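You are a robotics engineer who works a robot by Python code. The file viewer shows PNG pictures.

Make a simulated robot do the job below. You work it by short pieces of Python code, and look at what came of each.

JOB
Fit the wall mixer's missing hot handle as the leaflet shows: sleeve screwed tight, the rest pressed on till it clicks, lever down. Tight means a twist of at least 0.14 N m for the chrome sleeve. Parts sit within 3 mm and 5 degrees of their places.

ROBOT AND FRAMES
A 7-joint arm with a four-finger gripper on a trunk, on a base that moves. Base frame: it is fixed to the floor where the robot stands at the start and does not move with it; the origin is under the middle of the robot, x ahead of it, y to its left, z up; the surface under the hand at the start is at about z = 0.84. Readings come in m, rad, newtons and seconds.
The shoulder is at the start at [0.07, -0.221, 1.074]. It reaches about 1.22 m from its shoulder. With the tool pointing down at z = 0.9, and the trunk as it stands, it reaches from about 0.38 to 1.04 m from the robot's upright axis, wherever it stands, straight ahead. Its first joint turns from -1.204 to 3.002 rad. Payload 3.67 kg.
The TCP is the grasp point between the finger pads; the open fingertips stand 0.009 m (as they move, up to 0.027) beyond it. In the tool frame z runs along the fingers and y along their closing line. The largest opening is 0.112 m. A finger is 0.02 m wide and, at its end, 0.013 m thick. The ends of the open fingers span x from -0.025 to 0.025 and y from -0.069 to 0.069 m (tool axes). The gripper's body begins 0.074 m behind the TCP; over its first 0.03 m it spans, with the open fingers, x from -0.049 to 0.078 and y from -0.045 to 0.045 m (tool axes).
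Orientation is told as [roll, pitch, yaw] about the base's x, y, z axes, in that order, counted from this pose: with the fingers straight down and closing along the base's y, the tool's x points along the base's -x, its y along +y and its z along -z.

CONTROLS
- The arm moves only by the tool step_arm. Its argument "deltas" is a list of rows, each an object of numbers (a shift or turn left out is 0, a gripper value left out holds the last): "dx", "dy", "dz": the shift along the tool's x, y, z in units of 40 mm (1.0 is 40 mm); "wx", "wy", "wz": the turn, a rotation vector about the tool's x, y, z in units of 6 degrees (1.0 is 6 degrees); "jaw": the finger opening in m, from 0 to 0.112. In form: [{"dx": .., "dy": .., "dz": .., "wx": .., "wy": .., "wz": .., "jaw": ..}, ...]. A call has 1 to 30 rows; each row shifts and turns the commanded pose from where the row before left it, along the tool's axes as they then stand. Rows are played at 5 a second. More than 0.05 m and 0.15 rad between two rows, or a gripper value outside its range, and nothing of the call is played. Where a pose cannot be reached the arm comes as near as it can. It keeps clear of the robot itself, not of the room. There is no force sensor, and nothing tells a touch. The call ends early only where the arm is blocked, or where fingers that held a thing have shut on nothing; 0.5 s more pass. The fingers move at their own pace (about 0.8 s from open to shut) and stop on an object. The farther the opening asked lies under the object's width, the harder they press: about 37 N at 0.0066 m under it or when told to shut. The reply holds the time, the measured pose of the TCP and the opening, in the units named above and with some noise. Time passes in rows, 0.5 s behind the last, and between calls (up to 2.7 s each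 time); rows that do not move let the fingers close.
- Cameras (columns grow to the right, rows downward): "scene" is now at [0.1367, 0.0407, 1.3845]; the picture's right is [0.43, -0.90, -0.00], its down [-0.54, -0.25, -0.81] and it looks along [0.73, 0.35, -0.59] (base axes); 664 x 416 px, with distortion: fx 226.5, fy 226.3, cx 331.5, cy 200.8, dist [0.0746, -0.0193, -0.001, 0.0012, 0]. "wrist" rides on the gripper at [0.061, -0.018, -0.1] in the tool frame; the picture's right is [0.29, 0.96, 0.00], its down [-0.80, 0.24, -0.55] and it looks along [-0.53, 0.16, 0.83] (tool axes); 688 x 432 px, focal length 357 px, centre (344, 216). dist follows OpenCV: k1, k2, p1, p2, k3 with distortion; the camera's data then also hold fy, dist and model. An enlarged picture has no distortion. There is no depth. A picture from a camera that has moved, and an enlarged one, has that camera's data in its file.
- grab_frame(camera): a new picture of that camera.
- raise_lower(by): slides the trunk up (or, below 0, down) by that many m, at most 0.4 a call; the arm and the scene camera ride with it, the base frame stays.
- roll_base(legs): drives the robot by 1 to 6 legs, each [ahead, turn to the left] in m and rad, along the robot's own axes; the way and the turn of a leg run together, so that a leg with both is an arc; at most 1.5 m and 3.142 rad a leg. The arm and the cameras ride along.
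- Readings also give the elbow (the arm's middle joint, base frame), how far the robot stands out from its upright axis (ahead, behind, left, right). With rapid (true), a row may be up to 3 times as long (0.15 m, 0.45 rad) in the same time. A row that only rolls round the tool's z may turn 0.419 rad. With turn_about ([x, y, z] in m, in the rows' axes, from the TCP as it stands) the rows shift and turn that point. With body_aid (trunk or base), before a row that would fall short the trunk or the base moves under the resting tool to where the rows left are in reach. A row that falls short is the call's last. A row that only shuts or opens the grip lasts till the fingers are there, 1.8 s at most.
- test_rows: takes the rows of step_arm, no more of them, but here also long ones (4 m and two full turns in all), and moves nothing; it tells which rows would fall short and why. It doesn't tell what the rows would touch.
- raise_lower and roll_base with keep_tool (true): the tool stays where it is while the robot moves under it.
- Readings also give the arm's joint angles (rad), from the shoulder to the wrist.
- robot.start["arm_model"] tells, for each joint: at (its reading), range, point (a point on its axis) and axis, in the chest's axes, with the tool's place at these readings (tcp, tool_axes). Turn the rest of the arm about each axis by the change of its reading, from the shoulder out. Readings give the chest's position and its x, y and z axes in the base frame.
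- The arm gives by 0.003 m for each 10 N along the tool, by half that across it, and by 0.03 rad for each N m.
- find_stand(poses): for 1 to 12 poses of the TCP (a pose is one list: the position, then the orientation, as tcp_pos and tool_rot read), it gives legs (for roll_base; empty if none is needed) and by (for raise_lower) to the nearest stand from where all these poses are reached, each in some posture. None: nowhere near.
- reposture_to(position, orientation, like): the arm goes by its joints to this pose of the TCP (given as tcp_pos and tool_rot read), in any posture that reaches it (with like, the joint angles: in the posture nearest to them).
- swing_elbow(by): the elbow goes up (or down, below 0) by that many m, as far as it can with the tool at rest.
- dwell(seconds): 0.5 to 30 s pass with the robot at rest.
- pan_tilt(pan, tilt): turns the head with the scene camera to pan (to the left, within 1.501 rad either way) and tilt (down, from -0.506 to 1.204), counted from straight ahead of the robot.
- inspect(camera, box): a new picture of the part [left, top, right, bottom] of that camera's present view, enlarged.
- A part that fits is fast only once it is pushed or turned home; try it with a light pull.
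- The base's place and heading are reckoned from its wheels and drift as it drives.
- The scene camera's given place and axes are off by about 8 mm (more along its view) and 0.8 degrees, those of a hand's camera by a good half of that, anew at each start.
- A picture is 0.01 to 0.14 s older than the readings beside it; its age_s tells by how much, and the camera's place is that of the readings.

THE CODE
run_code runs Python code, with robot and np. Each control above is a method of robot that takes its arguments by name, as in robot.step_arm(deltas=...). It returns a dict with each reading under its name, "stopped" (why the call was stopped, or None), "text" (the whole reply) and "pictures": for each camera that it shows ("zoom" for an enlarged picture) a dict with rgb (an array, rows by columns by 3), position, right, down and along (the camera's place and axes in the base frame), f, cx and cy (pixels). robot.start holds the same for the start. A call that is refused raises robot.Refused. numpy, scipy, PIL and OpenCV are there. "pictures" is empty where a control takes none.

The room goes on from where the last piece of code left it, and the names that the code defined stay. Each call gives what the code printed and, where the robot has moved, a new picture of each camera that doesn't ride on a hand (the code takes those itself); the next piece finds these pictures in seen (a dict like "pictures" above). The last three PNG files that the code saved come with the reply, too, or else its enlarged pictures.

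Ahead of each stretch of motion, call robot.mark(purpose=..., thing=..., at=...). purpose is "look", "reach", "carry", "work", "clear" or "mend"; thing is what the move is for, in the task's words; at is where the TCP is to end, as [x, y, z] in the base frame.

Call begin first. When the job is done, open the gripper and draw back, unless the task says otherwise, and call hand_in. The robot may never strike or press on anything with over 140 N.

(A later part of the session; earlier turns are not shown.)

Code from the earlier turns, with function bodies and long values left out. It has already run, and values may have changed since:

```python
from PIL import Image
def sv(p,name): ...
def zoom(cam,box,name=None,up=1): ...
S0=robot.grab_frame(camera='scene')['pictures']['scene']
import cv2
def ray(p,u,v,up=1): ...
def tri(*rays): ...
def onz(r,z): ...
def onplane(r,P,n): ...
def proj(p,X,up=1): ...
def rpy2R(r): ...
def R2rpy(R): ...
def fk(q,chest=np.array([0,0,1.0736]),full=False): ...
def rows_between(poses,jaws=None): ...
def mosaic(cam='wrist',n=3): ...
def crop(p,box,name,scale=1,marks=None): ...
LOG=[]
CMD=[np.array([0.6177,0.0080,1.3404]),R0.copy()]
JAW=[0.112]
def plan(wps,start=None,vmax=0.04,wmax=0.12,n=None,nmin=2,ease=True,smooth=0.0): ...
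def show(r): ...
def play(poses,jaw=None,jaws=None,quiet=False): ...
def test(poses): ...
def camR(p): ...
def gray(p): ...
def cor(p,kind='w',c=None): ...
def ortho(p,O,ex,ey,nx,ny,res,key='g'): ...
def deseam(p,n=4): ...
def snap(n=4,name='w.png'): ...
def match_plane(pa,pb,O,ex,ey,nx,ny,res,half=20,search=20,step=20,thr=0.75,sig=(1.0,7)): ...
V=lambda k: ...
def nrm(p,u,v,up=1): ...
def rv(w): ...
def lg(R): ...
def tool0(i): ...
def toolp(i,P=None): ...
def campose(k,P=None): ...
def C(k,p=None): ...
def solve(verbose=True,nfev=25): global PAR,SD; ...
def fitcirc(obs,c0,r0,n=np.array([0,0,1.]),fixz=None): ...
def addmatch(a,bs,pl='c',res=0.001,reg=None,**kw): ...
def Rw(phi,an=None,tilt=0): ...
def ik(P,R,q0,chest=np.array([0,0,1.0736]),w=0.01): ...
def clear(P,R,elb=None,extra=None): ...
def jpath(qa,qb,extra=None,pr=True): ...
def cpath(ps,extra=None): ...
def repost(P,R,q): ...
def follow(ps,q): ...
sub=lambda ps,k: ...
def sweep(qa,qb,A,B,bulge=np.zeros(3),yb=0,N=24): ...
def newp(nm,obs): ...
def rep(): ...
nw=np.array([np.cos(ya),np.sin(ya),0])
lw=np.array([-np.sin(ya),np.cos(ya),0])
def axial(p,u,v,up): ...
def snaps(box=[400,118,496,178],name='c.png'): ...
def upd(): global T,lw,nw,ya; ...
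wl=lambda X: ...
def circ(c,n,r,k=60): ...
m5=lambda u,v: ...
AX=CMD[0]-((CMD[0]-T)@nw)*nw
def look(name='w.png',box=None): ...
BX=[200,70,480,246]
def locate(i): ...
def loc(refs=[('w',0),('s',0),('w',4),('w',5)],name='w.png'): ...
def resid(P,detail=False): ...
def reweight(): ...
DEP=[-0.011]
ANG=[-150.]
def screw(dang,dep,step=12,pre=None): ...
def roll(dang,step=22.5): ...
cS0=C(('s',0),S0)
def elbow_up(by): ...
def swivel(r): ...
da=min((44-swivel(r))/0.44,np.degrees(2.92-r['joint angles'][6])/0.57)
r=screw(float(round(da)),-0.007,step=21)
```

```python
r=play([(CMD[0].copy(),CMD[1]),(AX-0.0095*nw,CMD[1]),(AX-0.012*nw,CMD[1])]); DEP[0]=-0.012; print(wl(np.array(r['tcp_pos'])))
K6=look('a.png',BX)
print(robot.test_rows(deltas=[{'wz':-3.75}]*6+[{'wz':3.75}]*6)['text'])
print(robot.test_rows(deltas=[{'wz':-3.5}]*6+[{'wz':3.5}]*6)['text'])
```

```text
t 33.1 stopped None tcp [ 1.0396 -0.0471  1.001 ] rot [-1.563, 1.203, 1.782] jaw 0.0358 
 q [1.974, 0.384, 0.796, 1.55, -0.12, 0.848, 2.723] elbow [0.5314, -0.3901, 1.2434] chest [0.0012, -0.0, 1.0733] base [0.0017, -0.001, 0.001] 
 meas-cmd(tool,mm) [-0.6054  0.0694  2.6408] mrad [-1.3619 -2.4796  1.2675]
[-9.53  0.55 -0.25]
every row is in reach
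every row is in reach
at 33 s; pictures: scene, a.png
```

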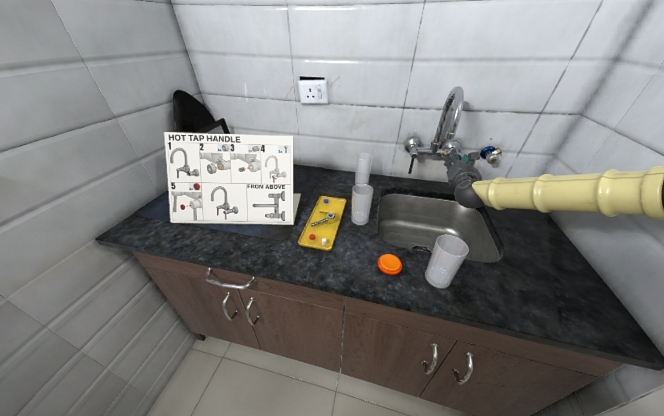

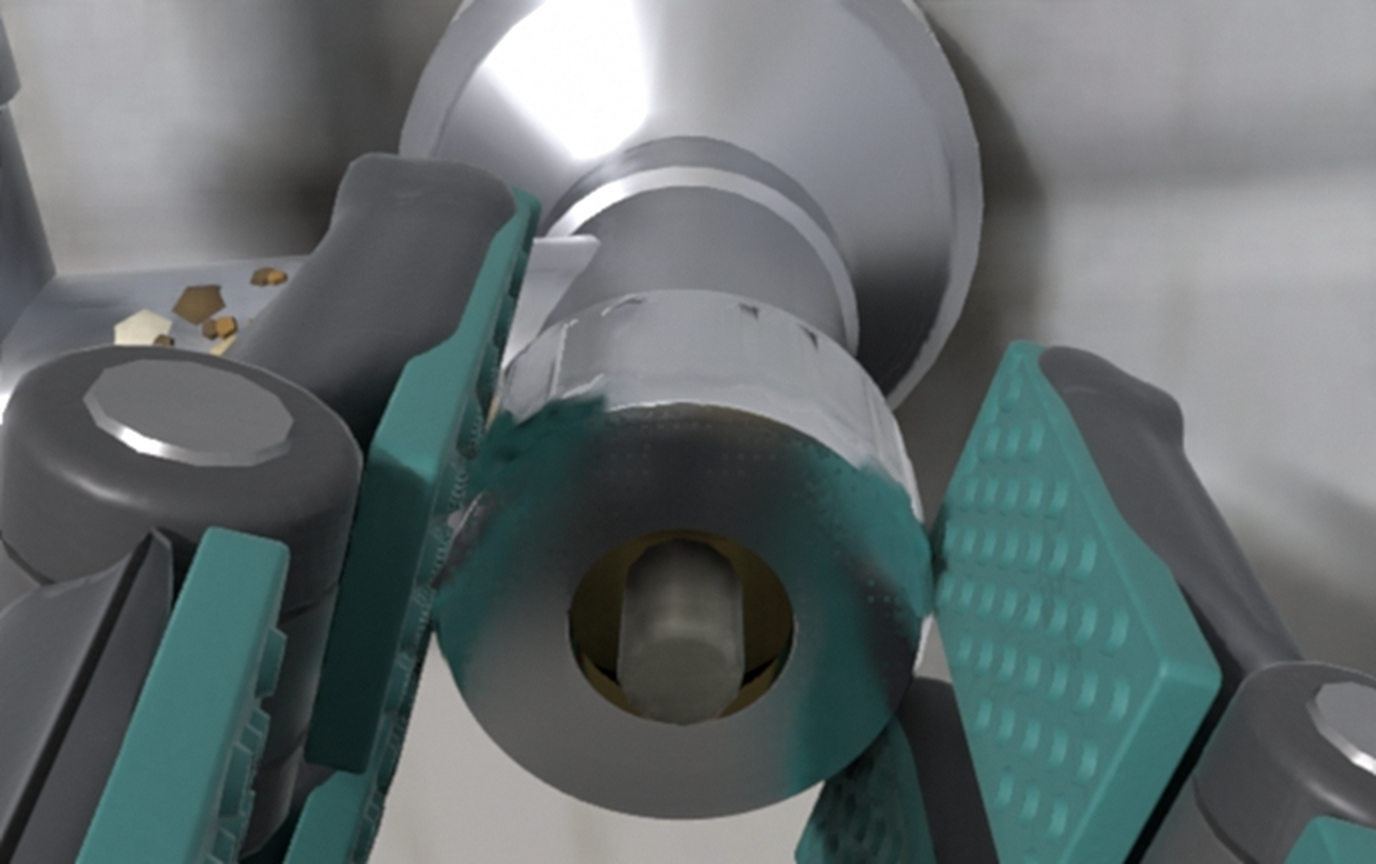

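```python
def rawrows(rows):
    r=robot.step_arm(deltas=rows)
    for w in rows:
        CMD[0]=CMD[0]+CMD[1]@np.array([w.get('dx',0),w.get('dy',0),w.get('dz',0)])*.04
        CMD[1]=CMD[1]@rv(np.radians(6)*np.array([w.get('wx',0),w.get('wy',0),w.get('wz',0)])); ANG[0]+=6*w.get('wz',0); JAW[0]=w.get('jaw',JAW[0])
    DEP[0]=float((CMD[0]-AX)@nw)
    LOG.append(dict(r={a:b for a,b in r.items() if a!='pictures'},cmd=(CMD[0].copy(),CMD[1].copy()))); show(r)
    print('ang',round(ANG[0],1),'dep',round(DEP[0],4),'tcp',wl(np.array(r['tcp_pos'])),'swivel',round(swivel(r)))
    if r['stopped']: print(r['text'])
    return r
def regrip(back,dep,grip=0.033):
    n=int(np.ceil(back/23))
    return rawrows([{'dz':(dep-DEP[0])/.04,'jaw':0.048},{'jaw':0.048}]+[{'wz':-back/n/6}]*n+[{'jaw':0.042},{'jaw':grip}])
BS=[275,115,403,243]
def pair(a,b,name): Image.fromarray(np.hstack([a['rgb'][:,130:560],b['rgb'][:,130:560]])).resize((1720,864),Image.LANCZOS).save(name)
r=regrip(138,-0.009); A1=zoom('wrist',BS)
if not r['stopped']:
    r=roll(float(round(min(138,(43-swivel(r))/0.44))),23); A2=zoom('wrist',BS); pair(A1,A2,'a.png')
```

```text
t 36.1 stopped None tcp [ 1.041  -0.0475  1.0019] rot [1.566, -0.472, -1.368] jaw 0.0363 
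 q [2.225, -0.267, -0.04, 1.546, -0.016, 0.904, 1.304] elbow [0.4893, -0.0852, 1.3514] chest [0.0009, -0.0, 1.0733] base [0.0016, -0.001, 0.001] 
 meas-cmd(tool,mm) [-0.6072  0.0385  0.9305] mrad [ 5.4839 -1.35   -0.7579]
ang 63.0 dep -0.009 tcp [-8.24 -0.13  0.65] swivel -10
t 37.7 stopped None tcp [ 1.0414 -0.0472  1.0022] rot [-1.481, 1.493, 1.86] jaw 0.0363 
 q [2.0, 0.358, 0.749, 1.546, -0.11, 0.85, 2.473] elbow [0.5348, -0.3806, 1.2578] chest [0.0015, -0.0014, 1.0747] base [0.0016, -0.001, 0.001] 
 meas-cmd(tool,mm) [0.6302 0.2677 1.3831] mrad [-5.1325 -6.6097  7.6871]
ang 184.0 tcp [-7.78  0.08  0.95] elbow l -0.481
at 38 s; pictures: scene, a.png
```

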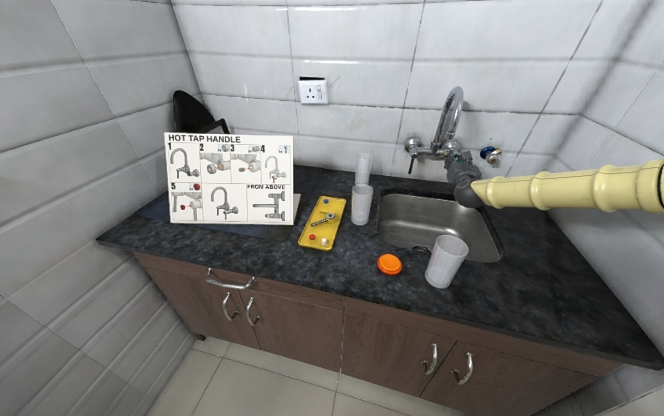

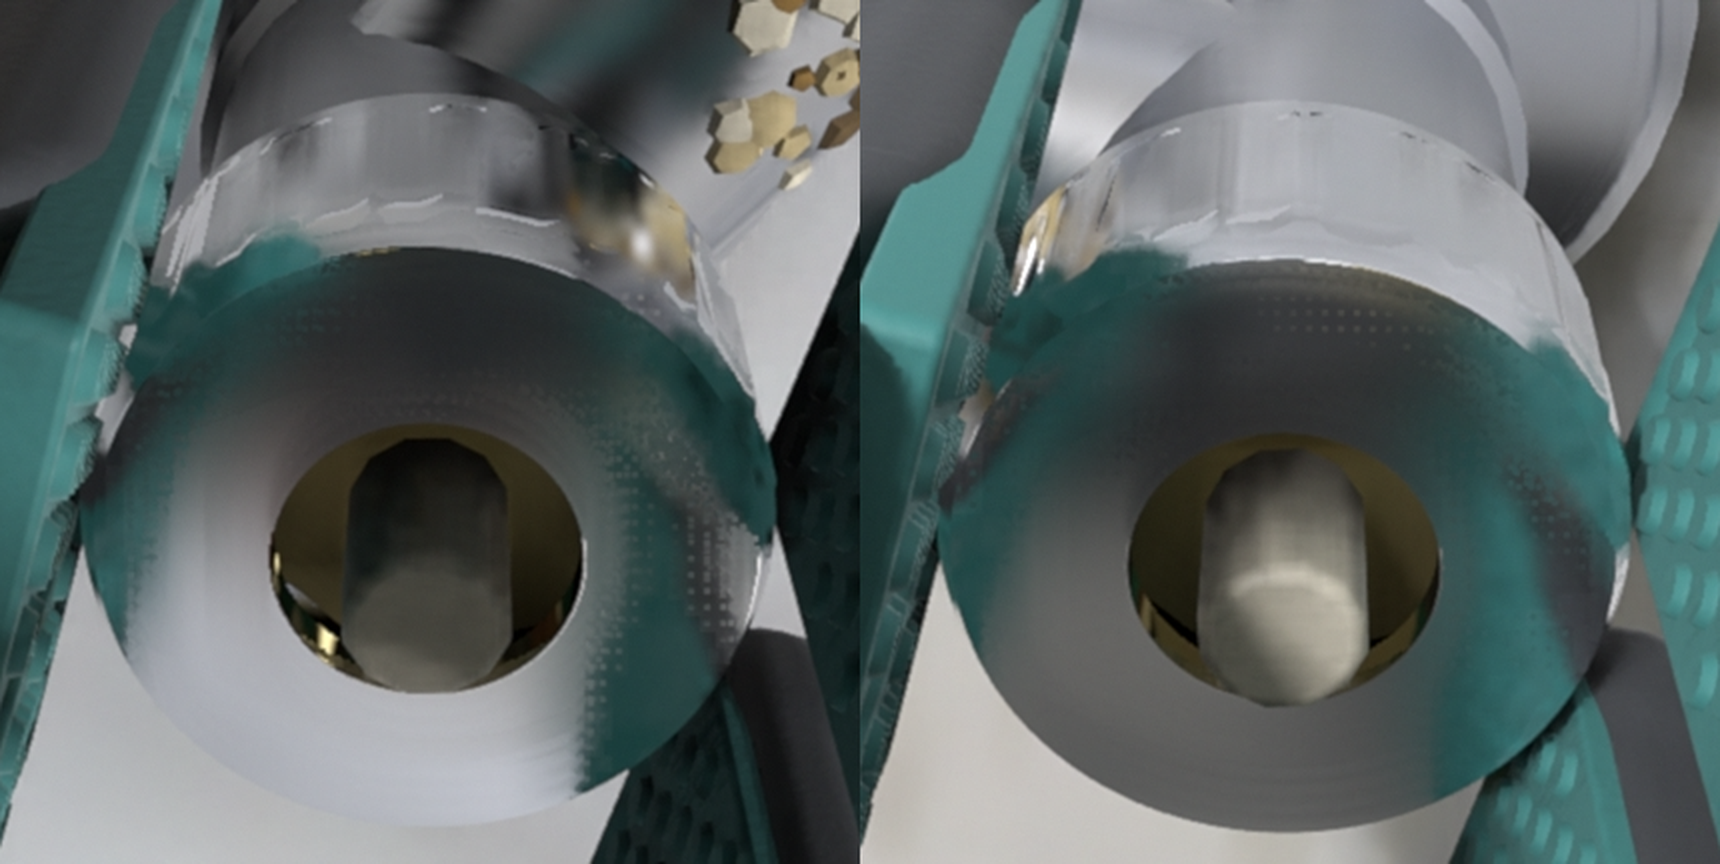

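```python
def strip(ps,box,name,scale=4,horiz=False):
    ims=[cv2.resize(p['rgb'][box[1]:box[3],box[0]:box[2]],None,fx=scale,fy=scale,interpolation=cv2.INTER_CUBIC) for p in ps]
    Image.fromarray((np.hstack if horiz else np.vstack)(ims)).save(name)
strip([A1,A2],(190,35,510,155),'a.png')
strip([A1,A2],(255,200,435,365),'b.png',5,True)
Sx=zoom('scene',[425,140,485,180],'c.png',2)
```

```text
at 38 s; pictures: a.png, b.png, c.png
```

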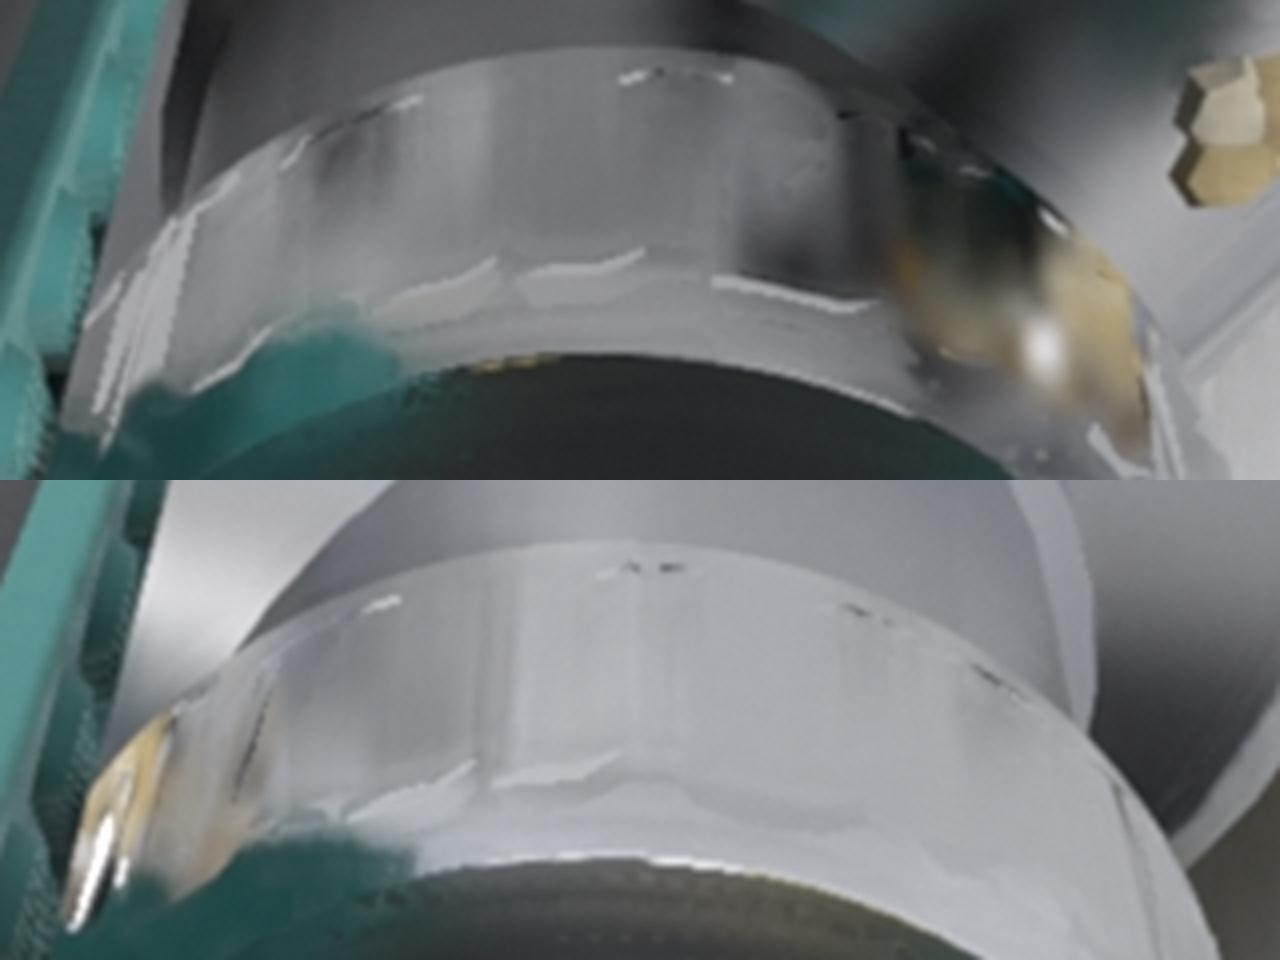

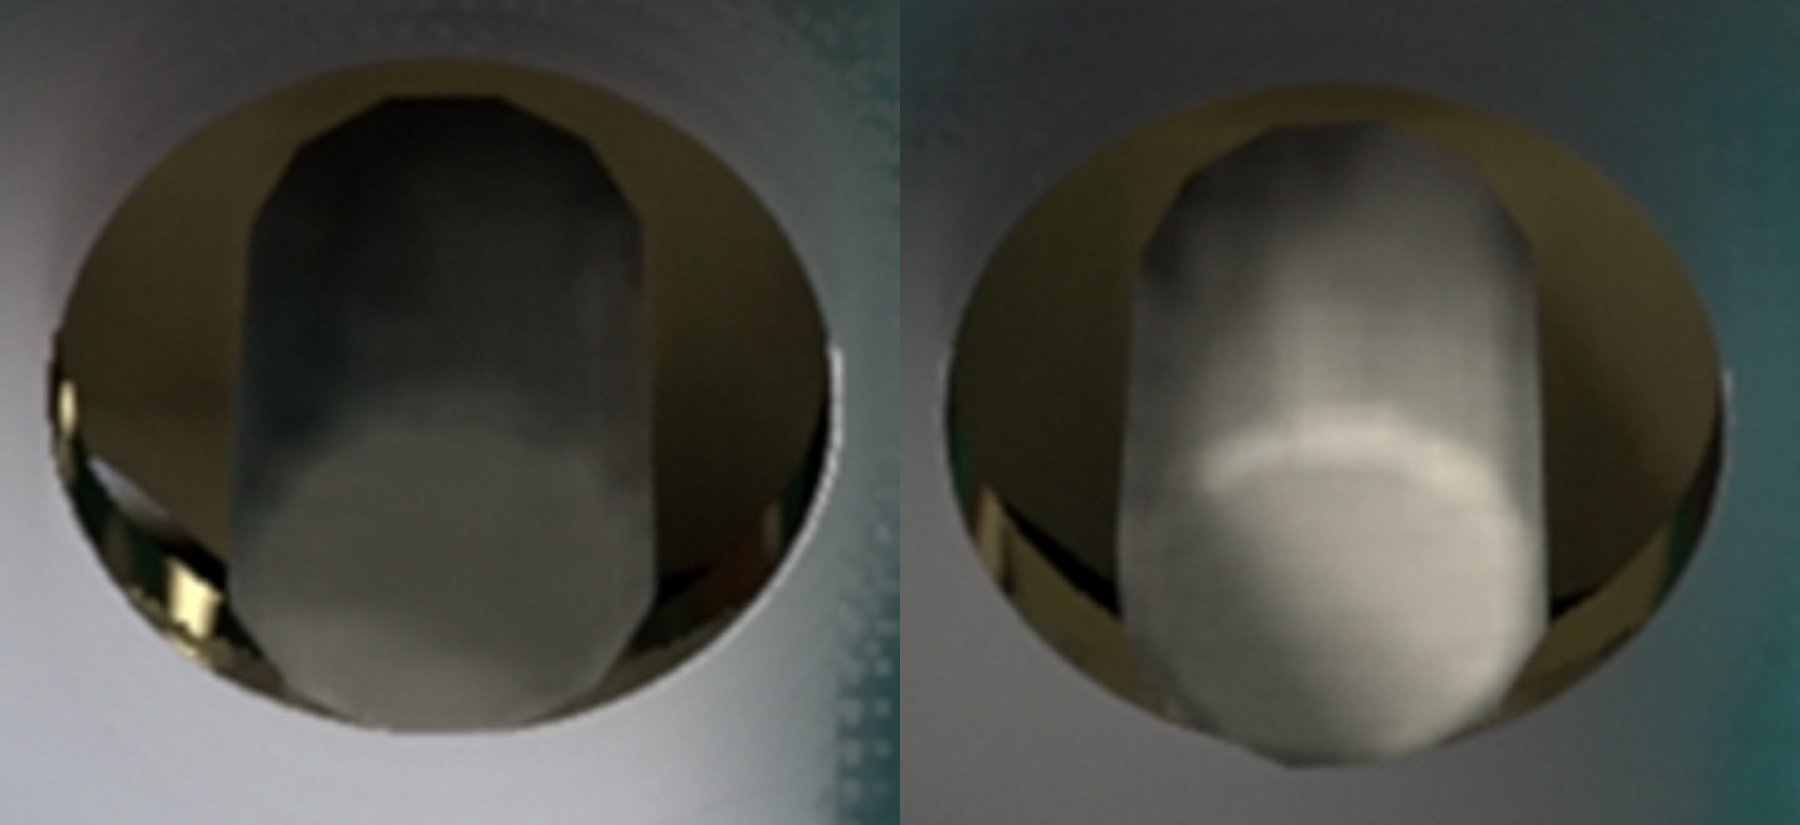

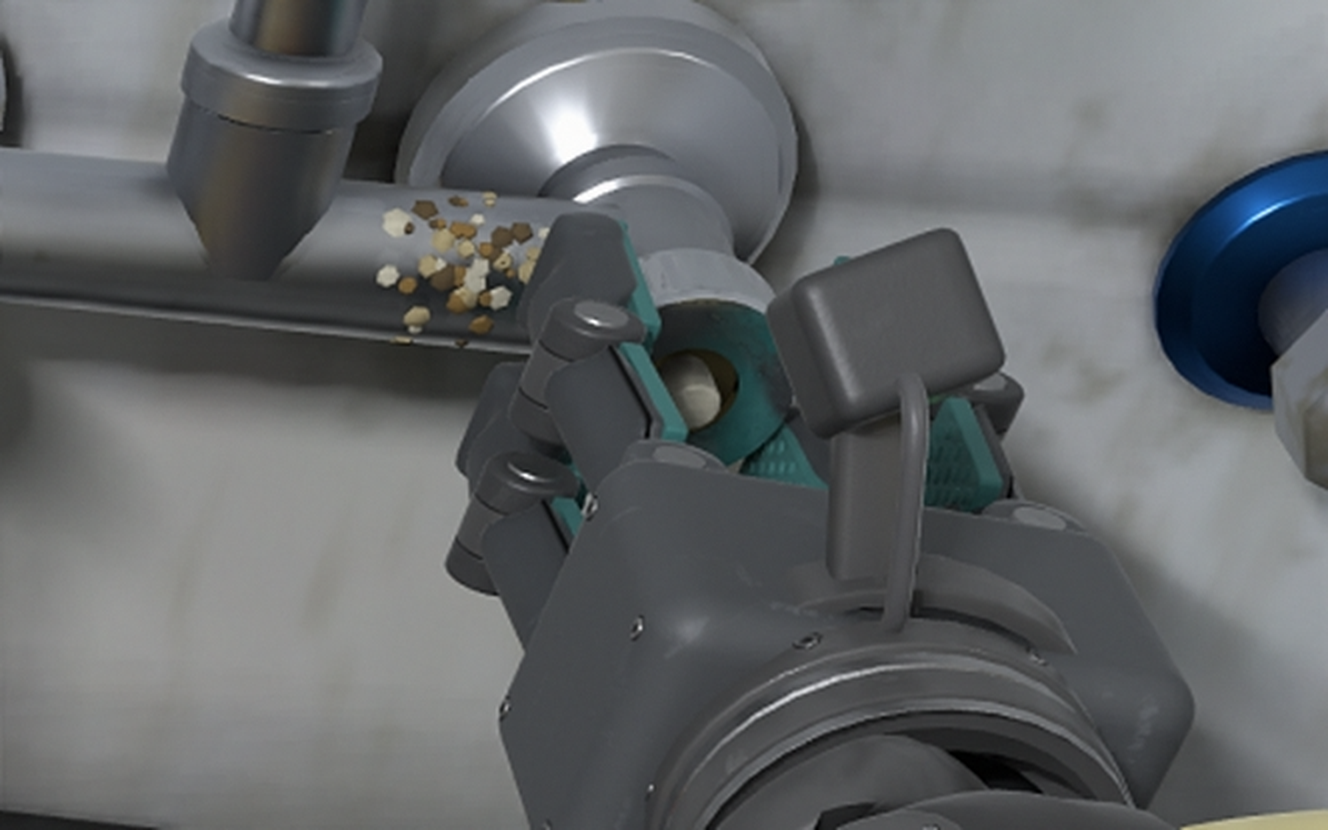

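```python
def cycle(back,dep,grip=0.032,fmax=130):
    r=regrip(back,dep,grip); a=zoom('wrist',BS)
    if r['stopped']: return r,a,a
    da=float(round(min(fmax,(43-swivel(r))/0.44)))
    r=roll(da,23); b=zoom('wrist',BS); return r,a,b
r,A3,A4=cycle(136,-0.0084)
strip([A3,A4],(190,35,510,155),'a.png'); strip([A3,A4],(255,200,435,365),'b.png',5,True)
```

```text
t 41.0 stopped None tcp [ 1.0423 -0.0469  1.0007] rot [1.568, -0.731, -1.367] jaw 0.0363 
 q [2.22, -0.309, -0.089, 1.543, -0.007, 0.906, 1.103] elbow [0.4868, -0.0628, 1.346] chest [0.0013, -0.0012, 1.0752] base [0.0016, -0.001, 0.001] 
 meas-cmd(tool,mm) [ 0.4471 -0.7951  1.7252] mrad [ 3.1395 -0.379   2.0388]
ang 48.0 dep -0.0084 tcp [-6.84  0.19 -0.55] swivel -14
t 42.6 stopped None tcp [ 1.0425 -0.0467  1.0016] rot [1.341, 1.537, -1.598] jaw 0.036 
 q [1.984, 0.372, 0.777, 1.545, -0.115, 0.845, 2.339] elbow [0.5331, -0.3857, 1.2491] chest [0.002, -0.0013, 1.075] base [0.0016, -0.001, 0.001] 
 meas-cmd(tool,mm) [0.0084 0.0449 1.9616] mrad [-1.5817 -7.7548  2.0051]
ang 178.0 tcp [-6.61  0.35  0.35] elbow l -0.486
at 43 s; pictures: scene, a.png, b.png
```

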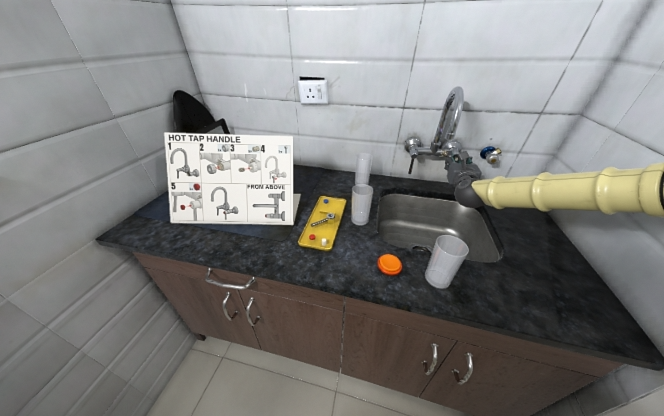

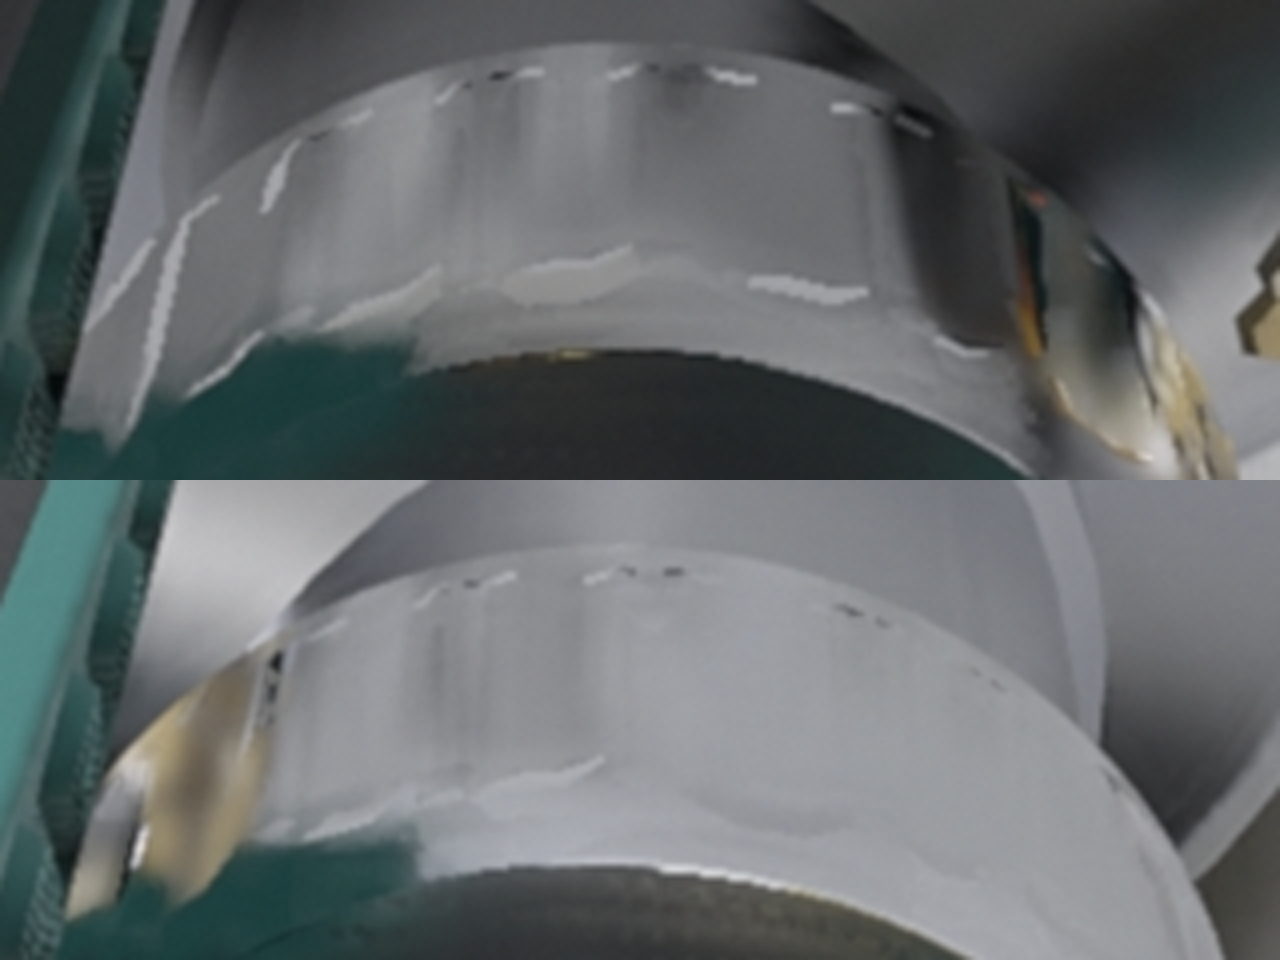

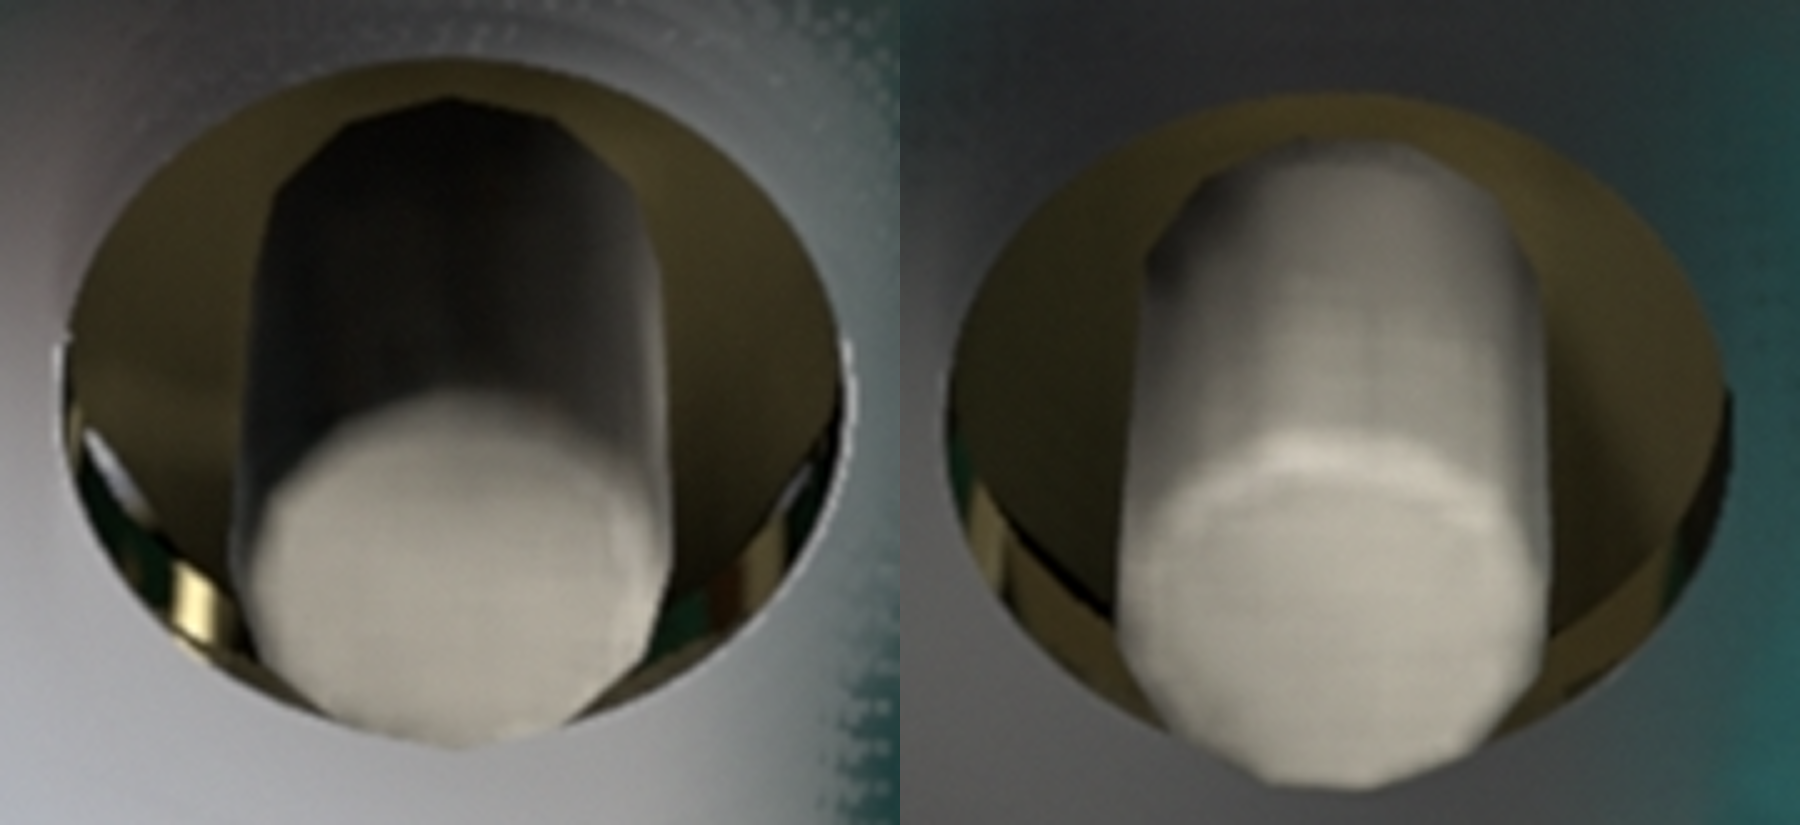

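```python
r,A5,A6=cycle(133,-0.0084,fmax=127)
strip([A5,A6],(190,35,510,155),'a.png'); strip([A5,A6],(255,200,435,375),'b.png',5,True)
```

```text
t 45.8 stopped None tcp [ 1.0411 -0.0481  1.0002] rot [1.566, -0.784, -1.364] jaw 0.036 
 q [2.222, -0.318, -0.098, 1.545, -0.01, 0.904, 1.063] elbow [0.4875, -0.0649, 1.3424] chest [0.0007, -0.0004, 1.074] base [0.0016, -0.001, 0.001] 
 meas-cmd(tool,mm) [ 0.1829 -1.7829  0.3067] mrad [3.0393 1.7629 1.3939]
ang 45.0 dep -0.0084 tcp [-8.26 -0.74 -1.05] swivel -14
t 47.4 stopped None tcp [ 1.0414 -0.0478  1.0001] rot [1.552, 1.437, -1.386] jaw 0.036 
 q [2.007, 0.347, 0.733, 1.545, -0.113, 0.853, 2.283] elbow [0.5301, -0.3749, 1.2574] chest [0.0016, -0.0014, 1.0732] base [0.0016, -0.001, 0.001] 
 meas-cmd(tool,mm) [-1.6006  0.6824  0.6613] mrad [-0.5351 -2.6045  5.8545]
ang 172.0 tcp [-7.91 -0.5  -1.15] elbow l -0.475
at 47 s; pictures: scene, a.png, b.png
```

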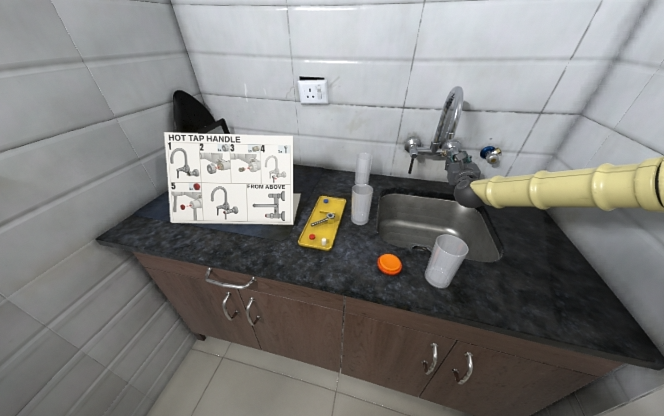

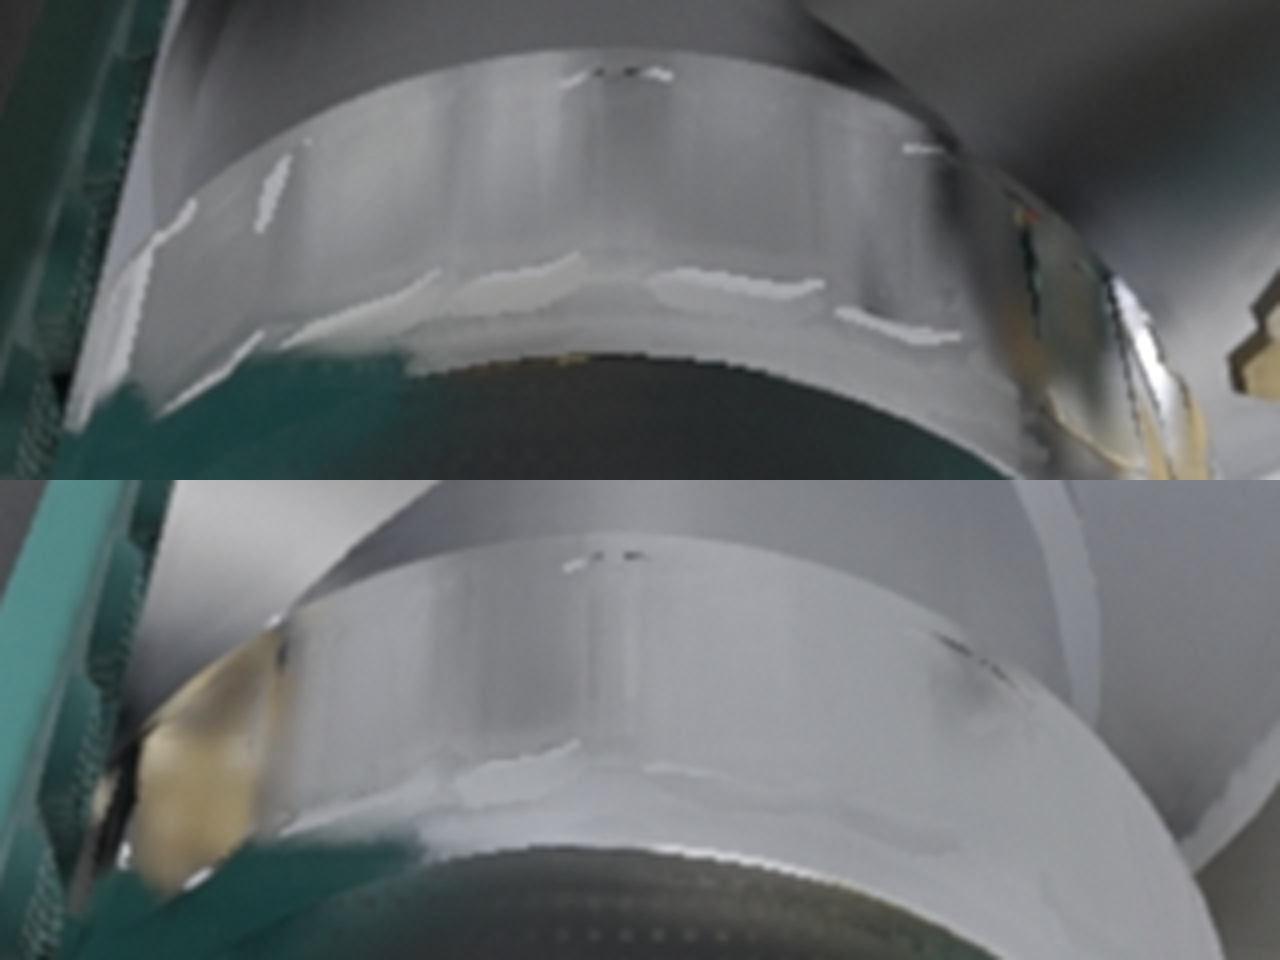

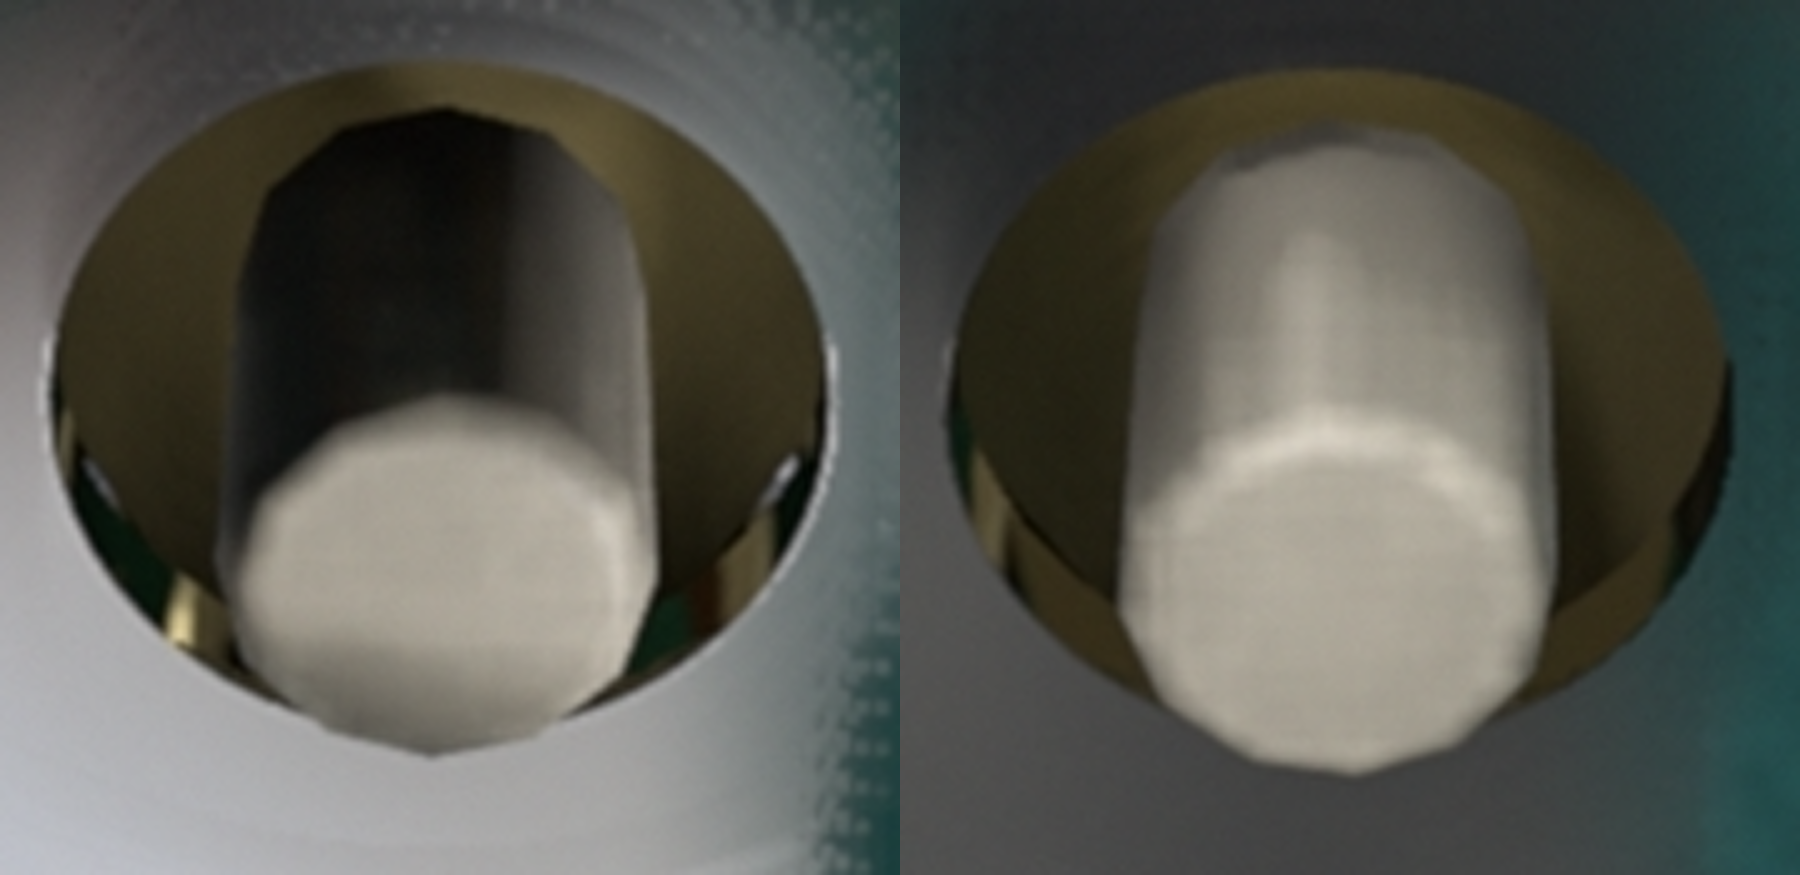

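```python
r,A7,A8=cycle(130,-0.008,fmax=130)
strip([A7,A8],(190,35,510,155),'a.png'); strip([A7,A8],(255,200,435,375),'b.png',5,True)
```

```text
t 50.5 stopped None tcp [ 1.0412 -0.0481  1.0005] rot [1.566, -0.838, -1.367] jaw 0.0363 
 q [2.224, -0.293, -0.068, 1.545, -0.01, 0.902, 0.97] elbow [0.4863, -0.0736, 1.3466] chest [-0.0002, -0.0009, 1.0745] base [0.0016, -0.001, 0.001] 
 meas-cmd(tool,mm) [ 0.0394 -1.5853  0.0046] mrad [ 5.1779 -0.3441 -0.2411]
ang 42.0 dep -0.008 tcp [-8.16 -0.76 -0.75] swivel -12
t 52.1 stopped None tcp [ 1.0416 -0.0479  0.9997] rot [1.556, 1.367, -1.382] jaw 0.0363 
 q [1.993, 0.361, 0.757, 1.545, -0.117, 0.853, 2.189] elbow [0.5344, -0.3842, 1.2538] chest [0.001, -0.0013, 1.0758] base [0.0016, -0.001, 0.001] 
 meas-cmd(tool,mm) [-2.0644  0.6214  0.4369] mrad [-0.3872 -3.1407  5.6664]
ang 168.0 tcp [-7.73 -0.64 -1.55] elbow l -0.485
at 52 s; pictures: scene, a.png, b.png
```

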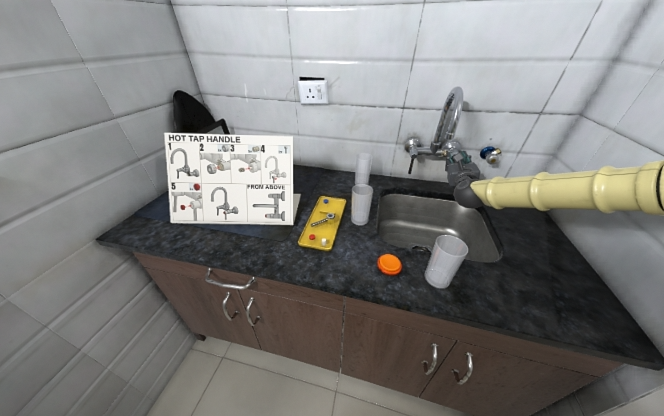

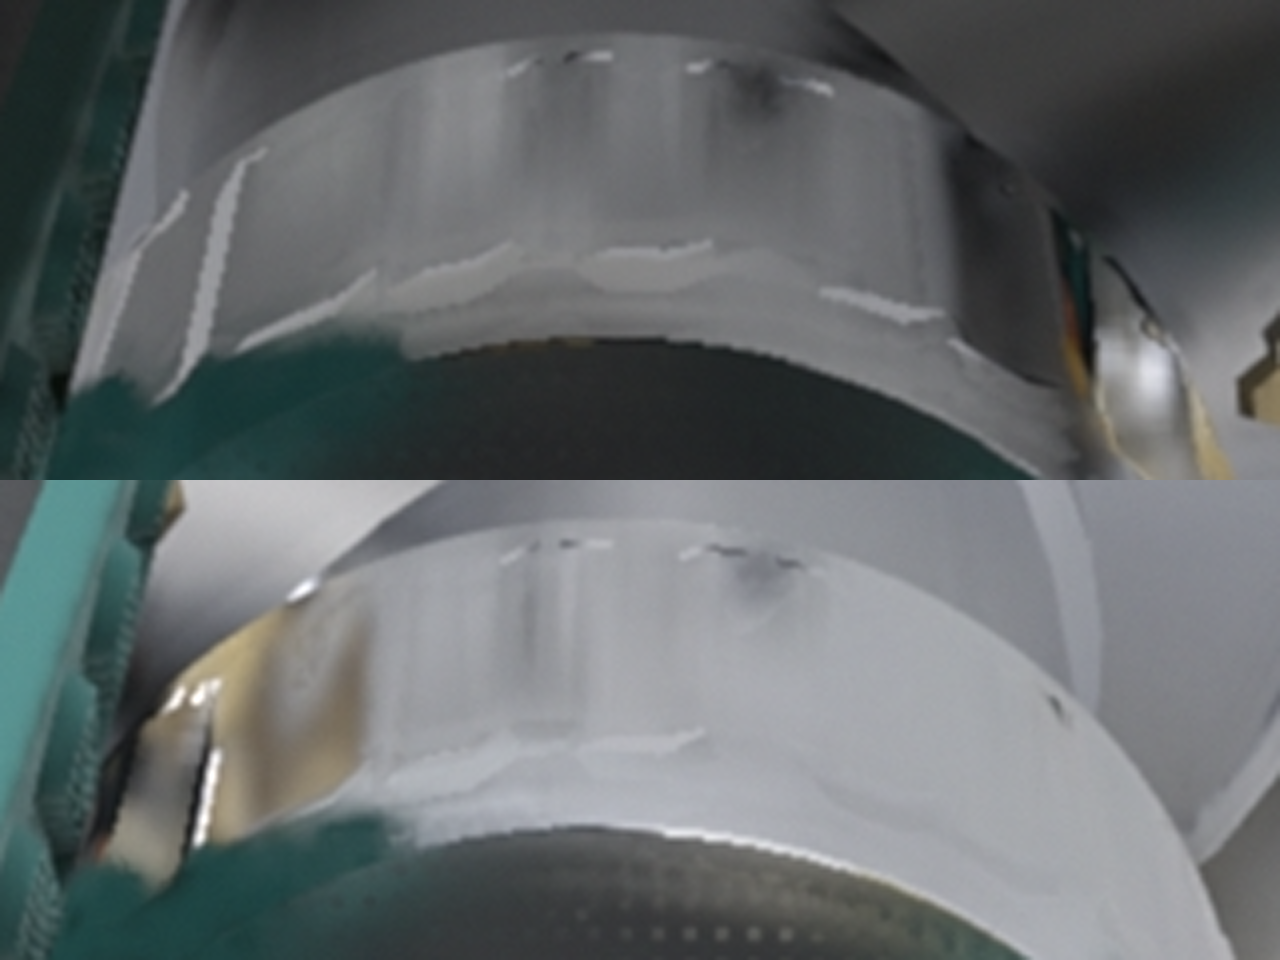

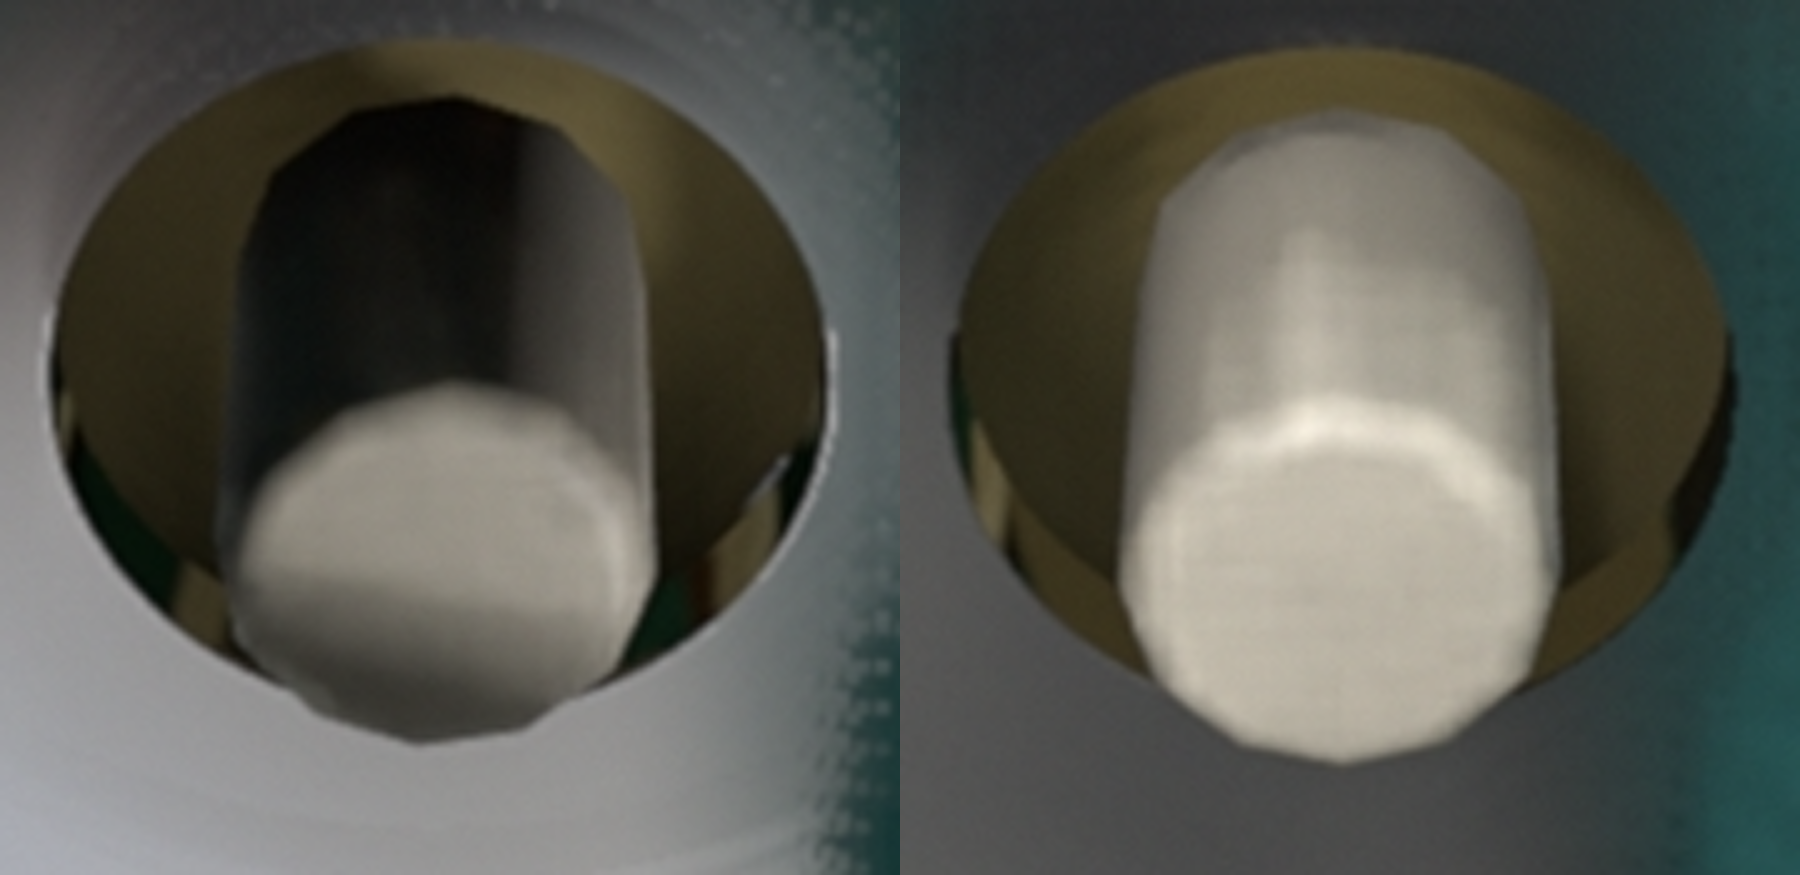

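```python
r,A9,A10=cycle(130,-0.0074,fmax=130)
strip([A9,A10],(190,35,510,155),'a.png'); strip([A9,A10],(255,200,435,375),'b.png',5,True)
```

```text
t 55.5 stopped None tcp [ 1.0425 -0.0467  1.0022] rot [1.571, -0.906, -1.37] jaw 0.0363 
 q [2.222, -0.293, -0.072, 1.539, -0.009, 0.904, 0.904] elbow [0.4925, -0.0737, 1.345] chest [0.0015, 0.0004, 1.0735] base [0.0016, -0.001, 0.001] 
 meas-cmd(tool,mm) [-0.5081  0.3404  0.9616] mrad [ 2.5632 -2.1654  1.571 ]
ang 38.0 dep -0.0074 tcp [-6.61  0.35  0.95] swivel -12
t 57.1 stopped None tcp [ 1.0427 -0.0462  1.0017] rot [1.551, 1.298, -1.386] jaw 0.0359 
 q [1.993, 0.361, 0.759, 1.541, -0.113, 0.848, 2.115] elbow [0.5313, -0.3814, 1.2541] chest [0.0013, -0.0005, 1.0742] base [0.0016, -0.0011, 0.001] 
 meas-cmd(tool,mm) [ 0.2172 -0.3585  1.2589] mrad [ 1.0214 -5.2538  6.5084]
ang 164.0 tcp [-6.31  0.8   0.45] elbow l -0.481
at 57 s; pictures: scene, a.png, b.png
```

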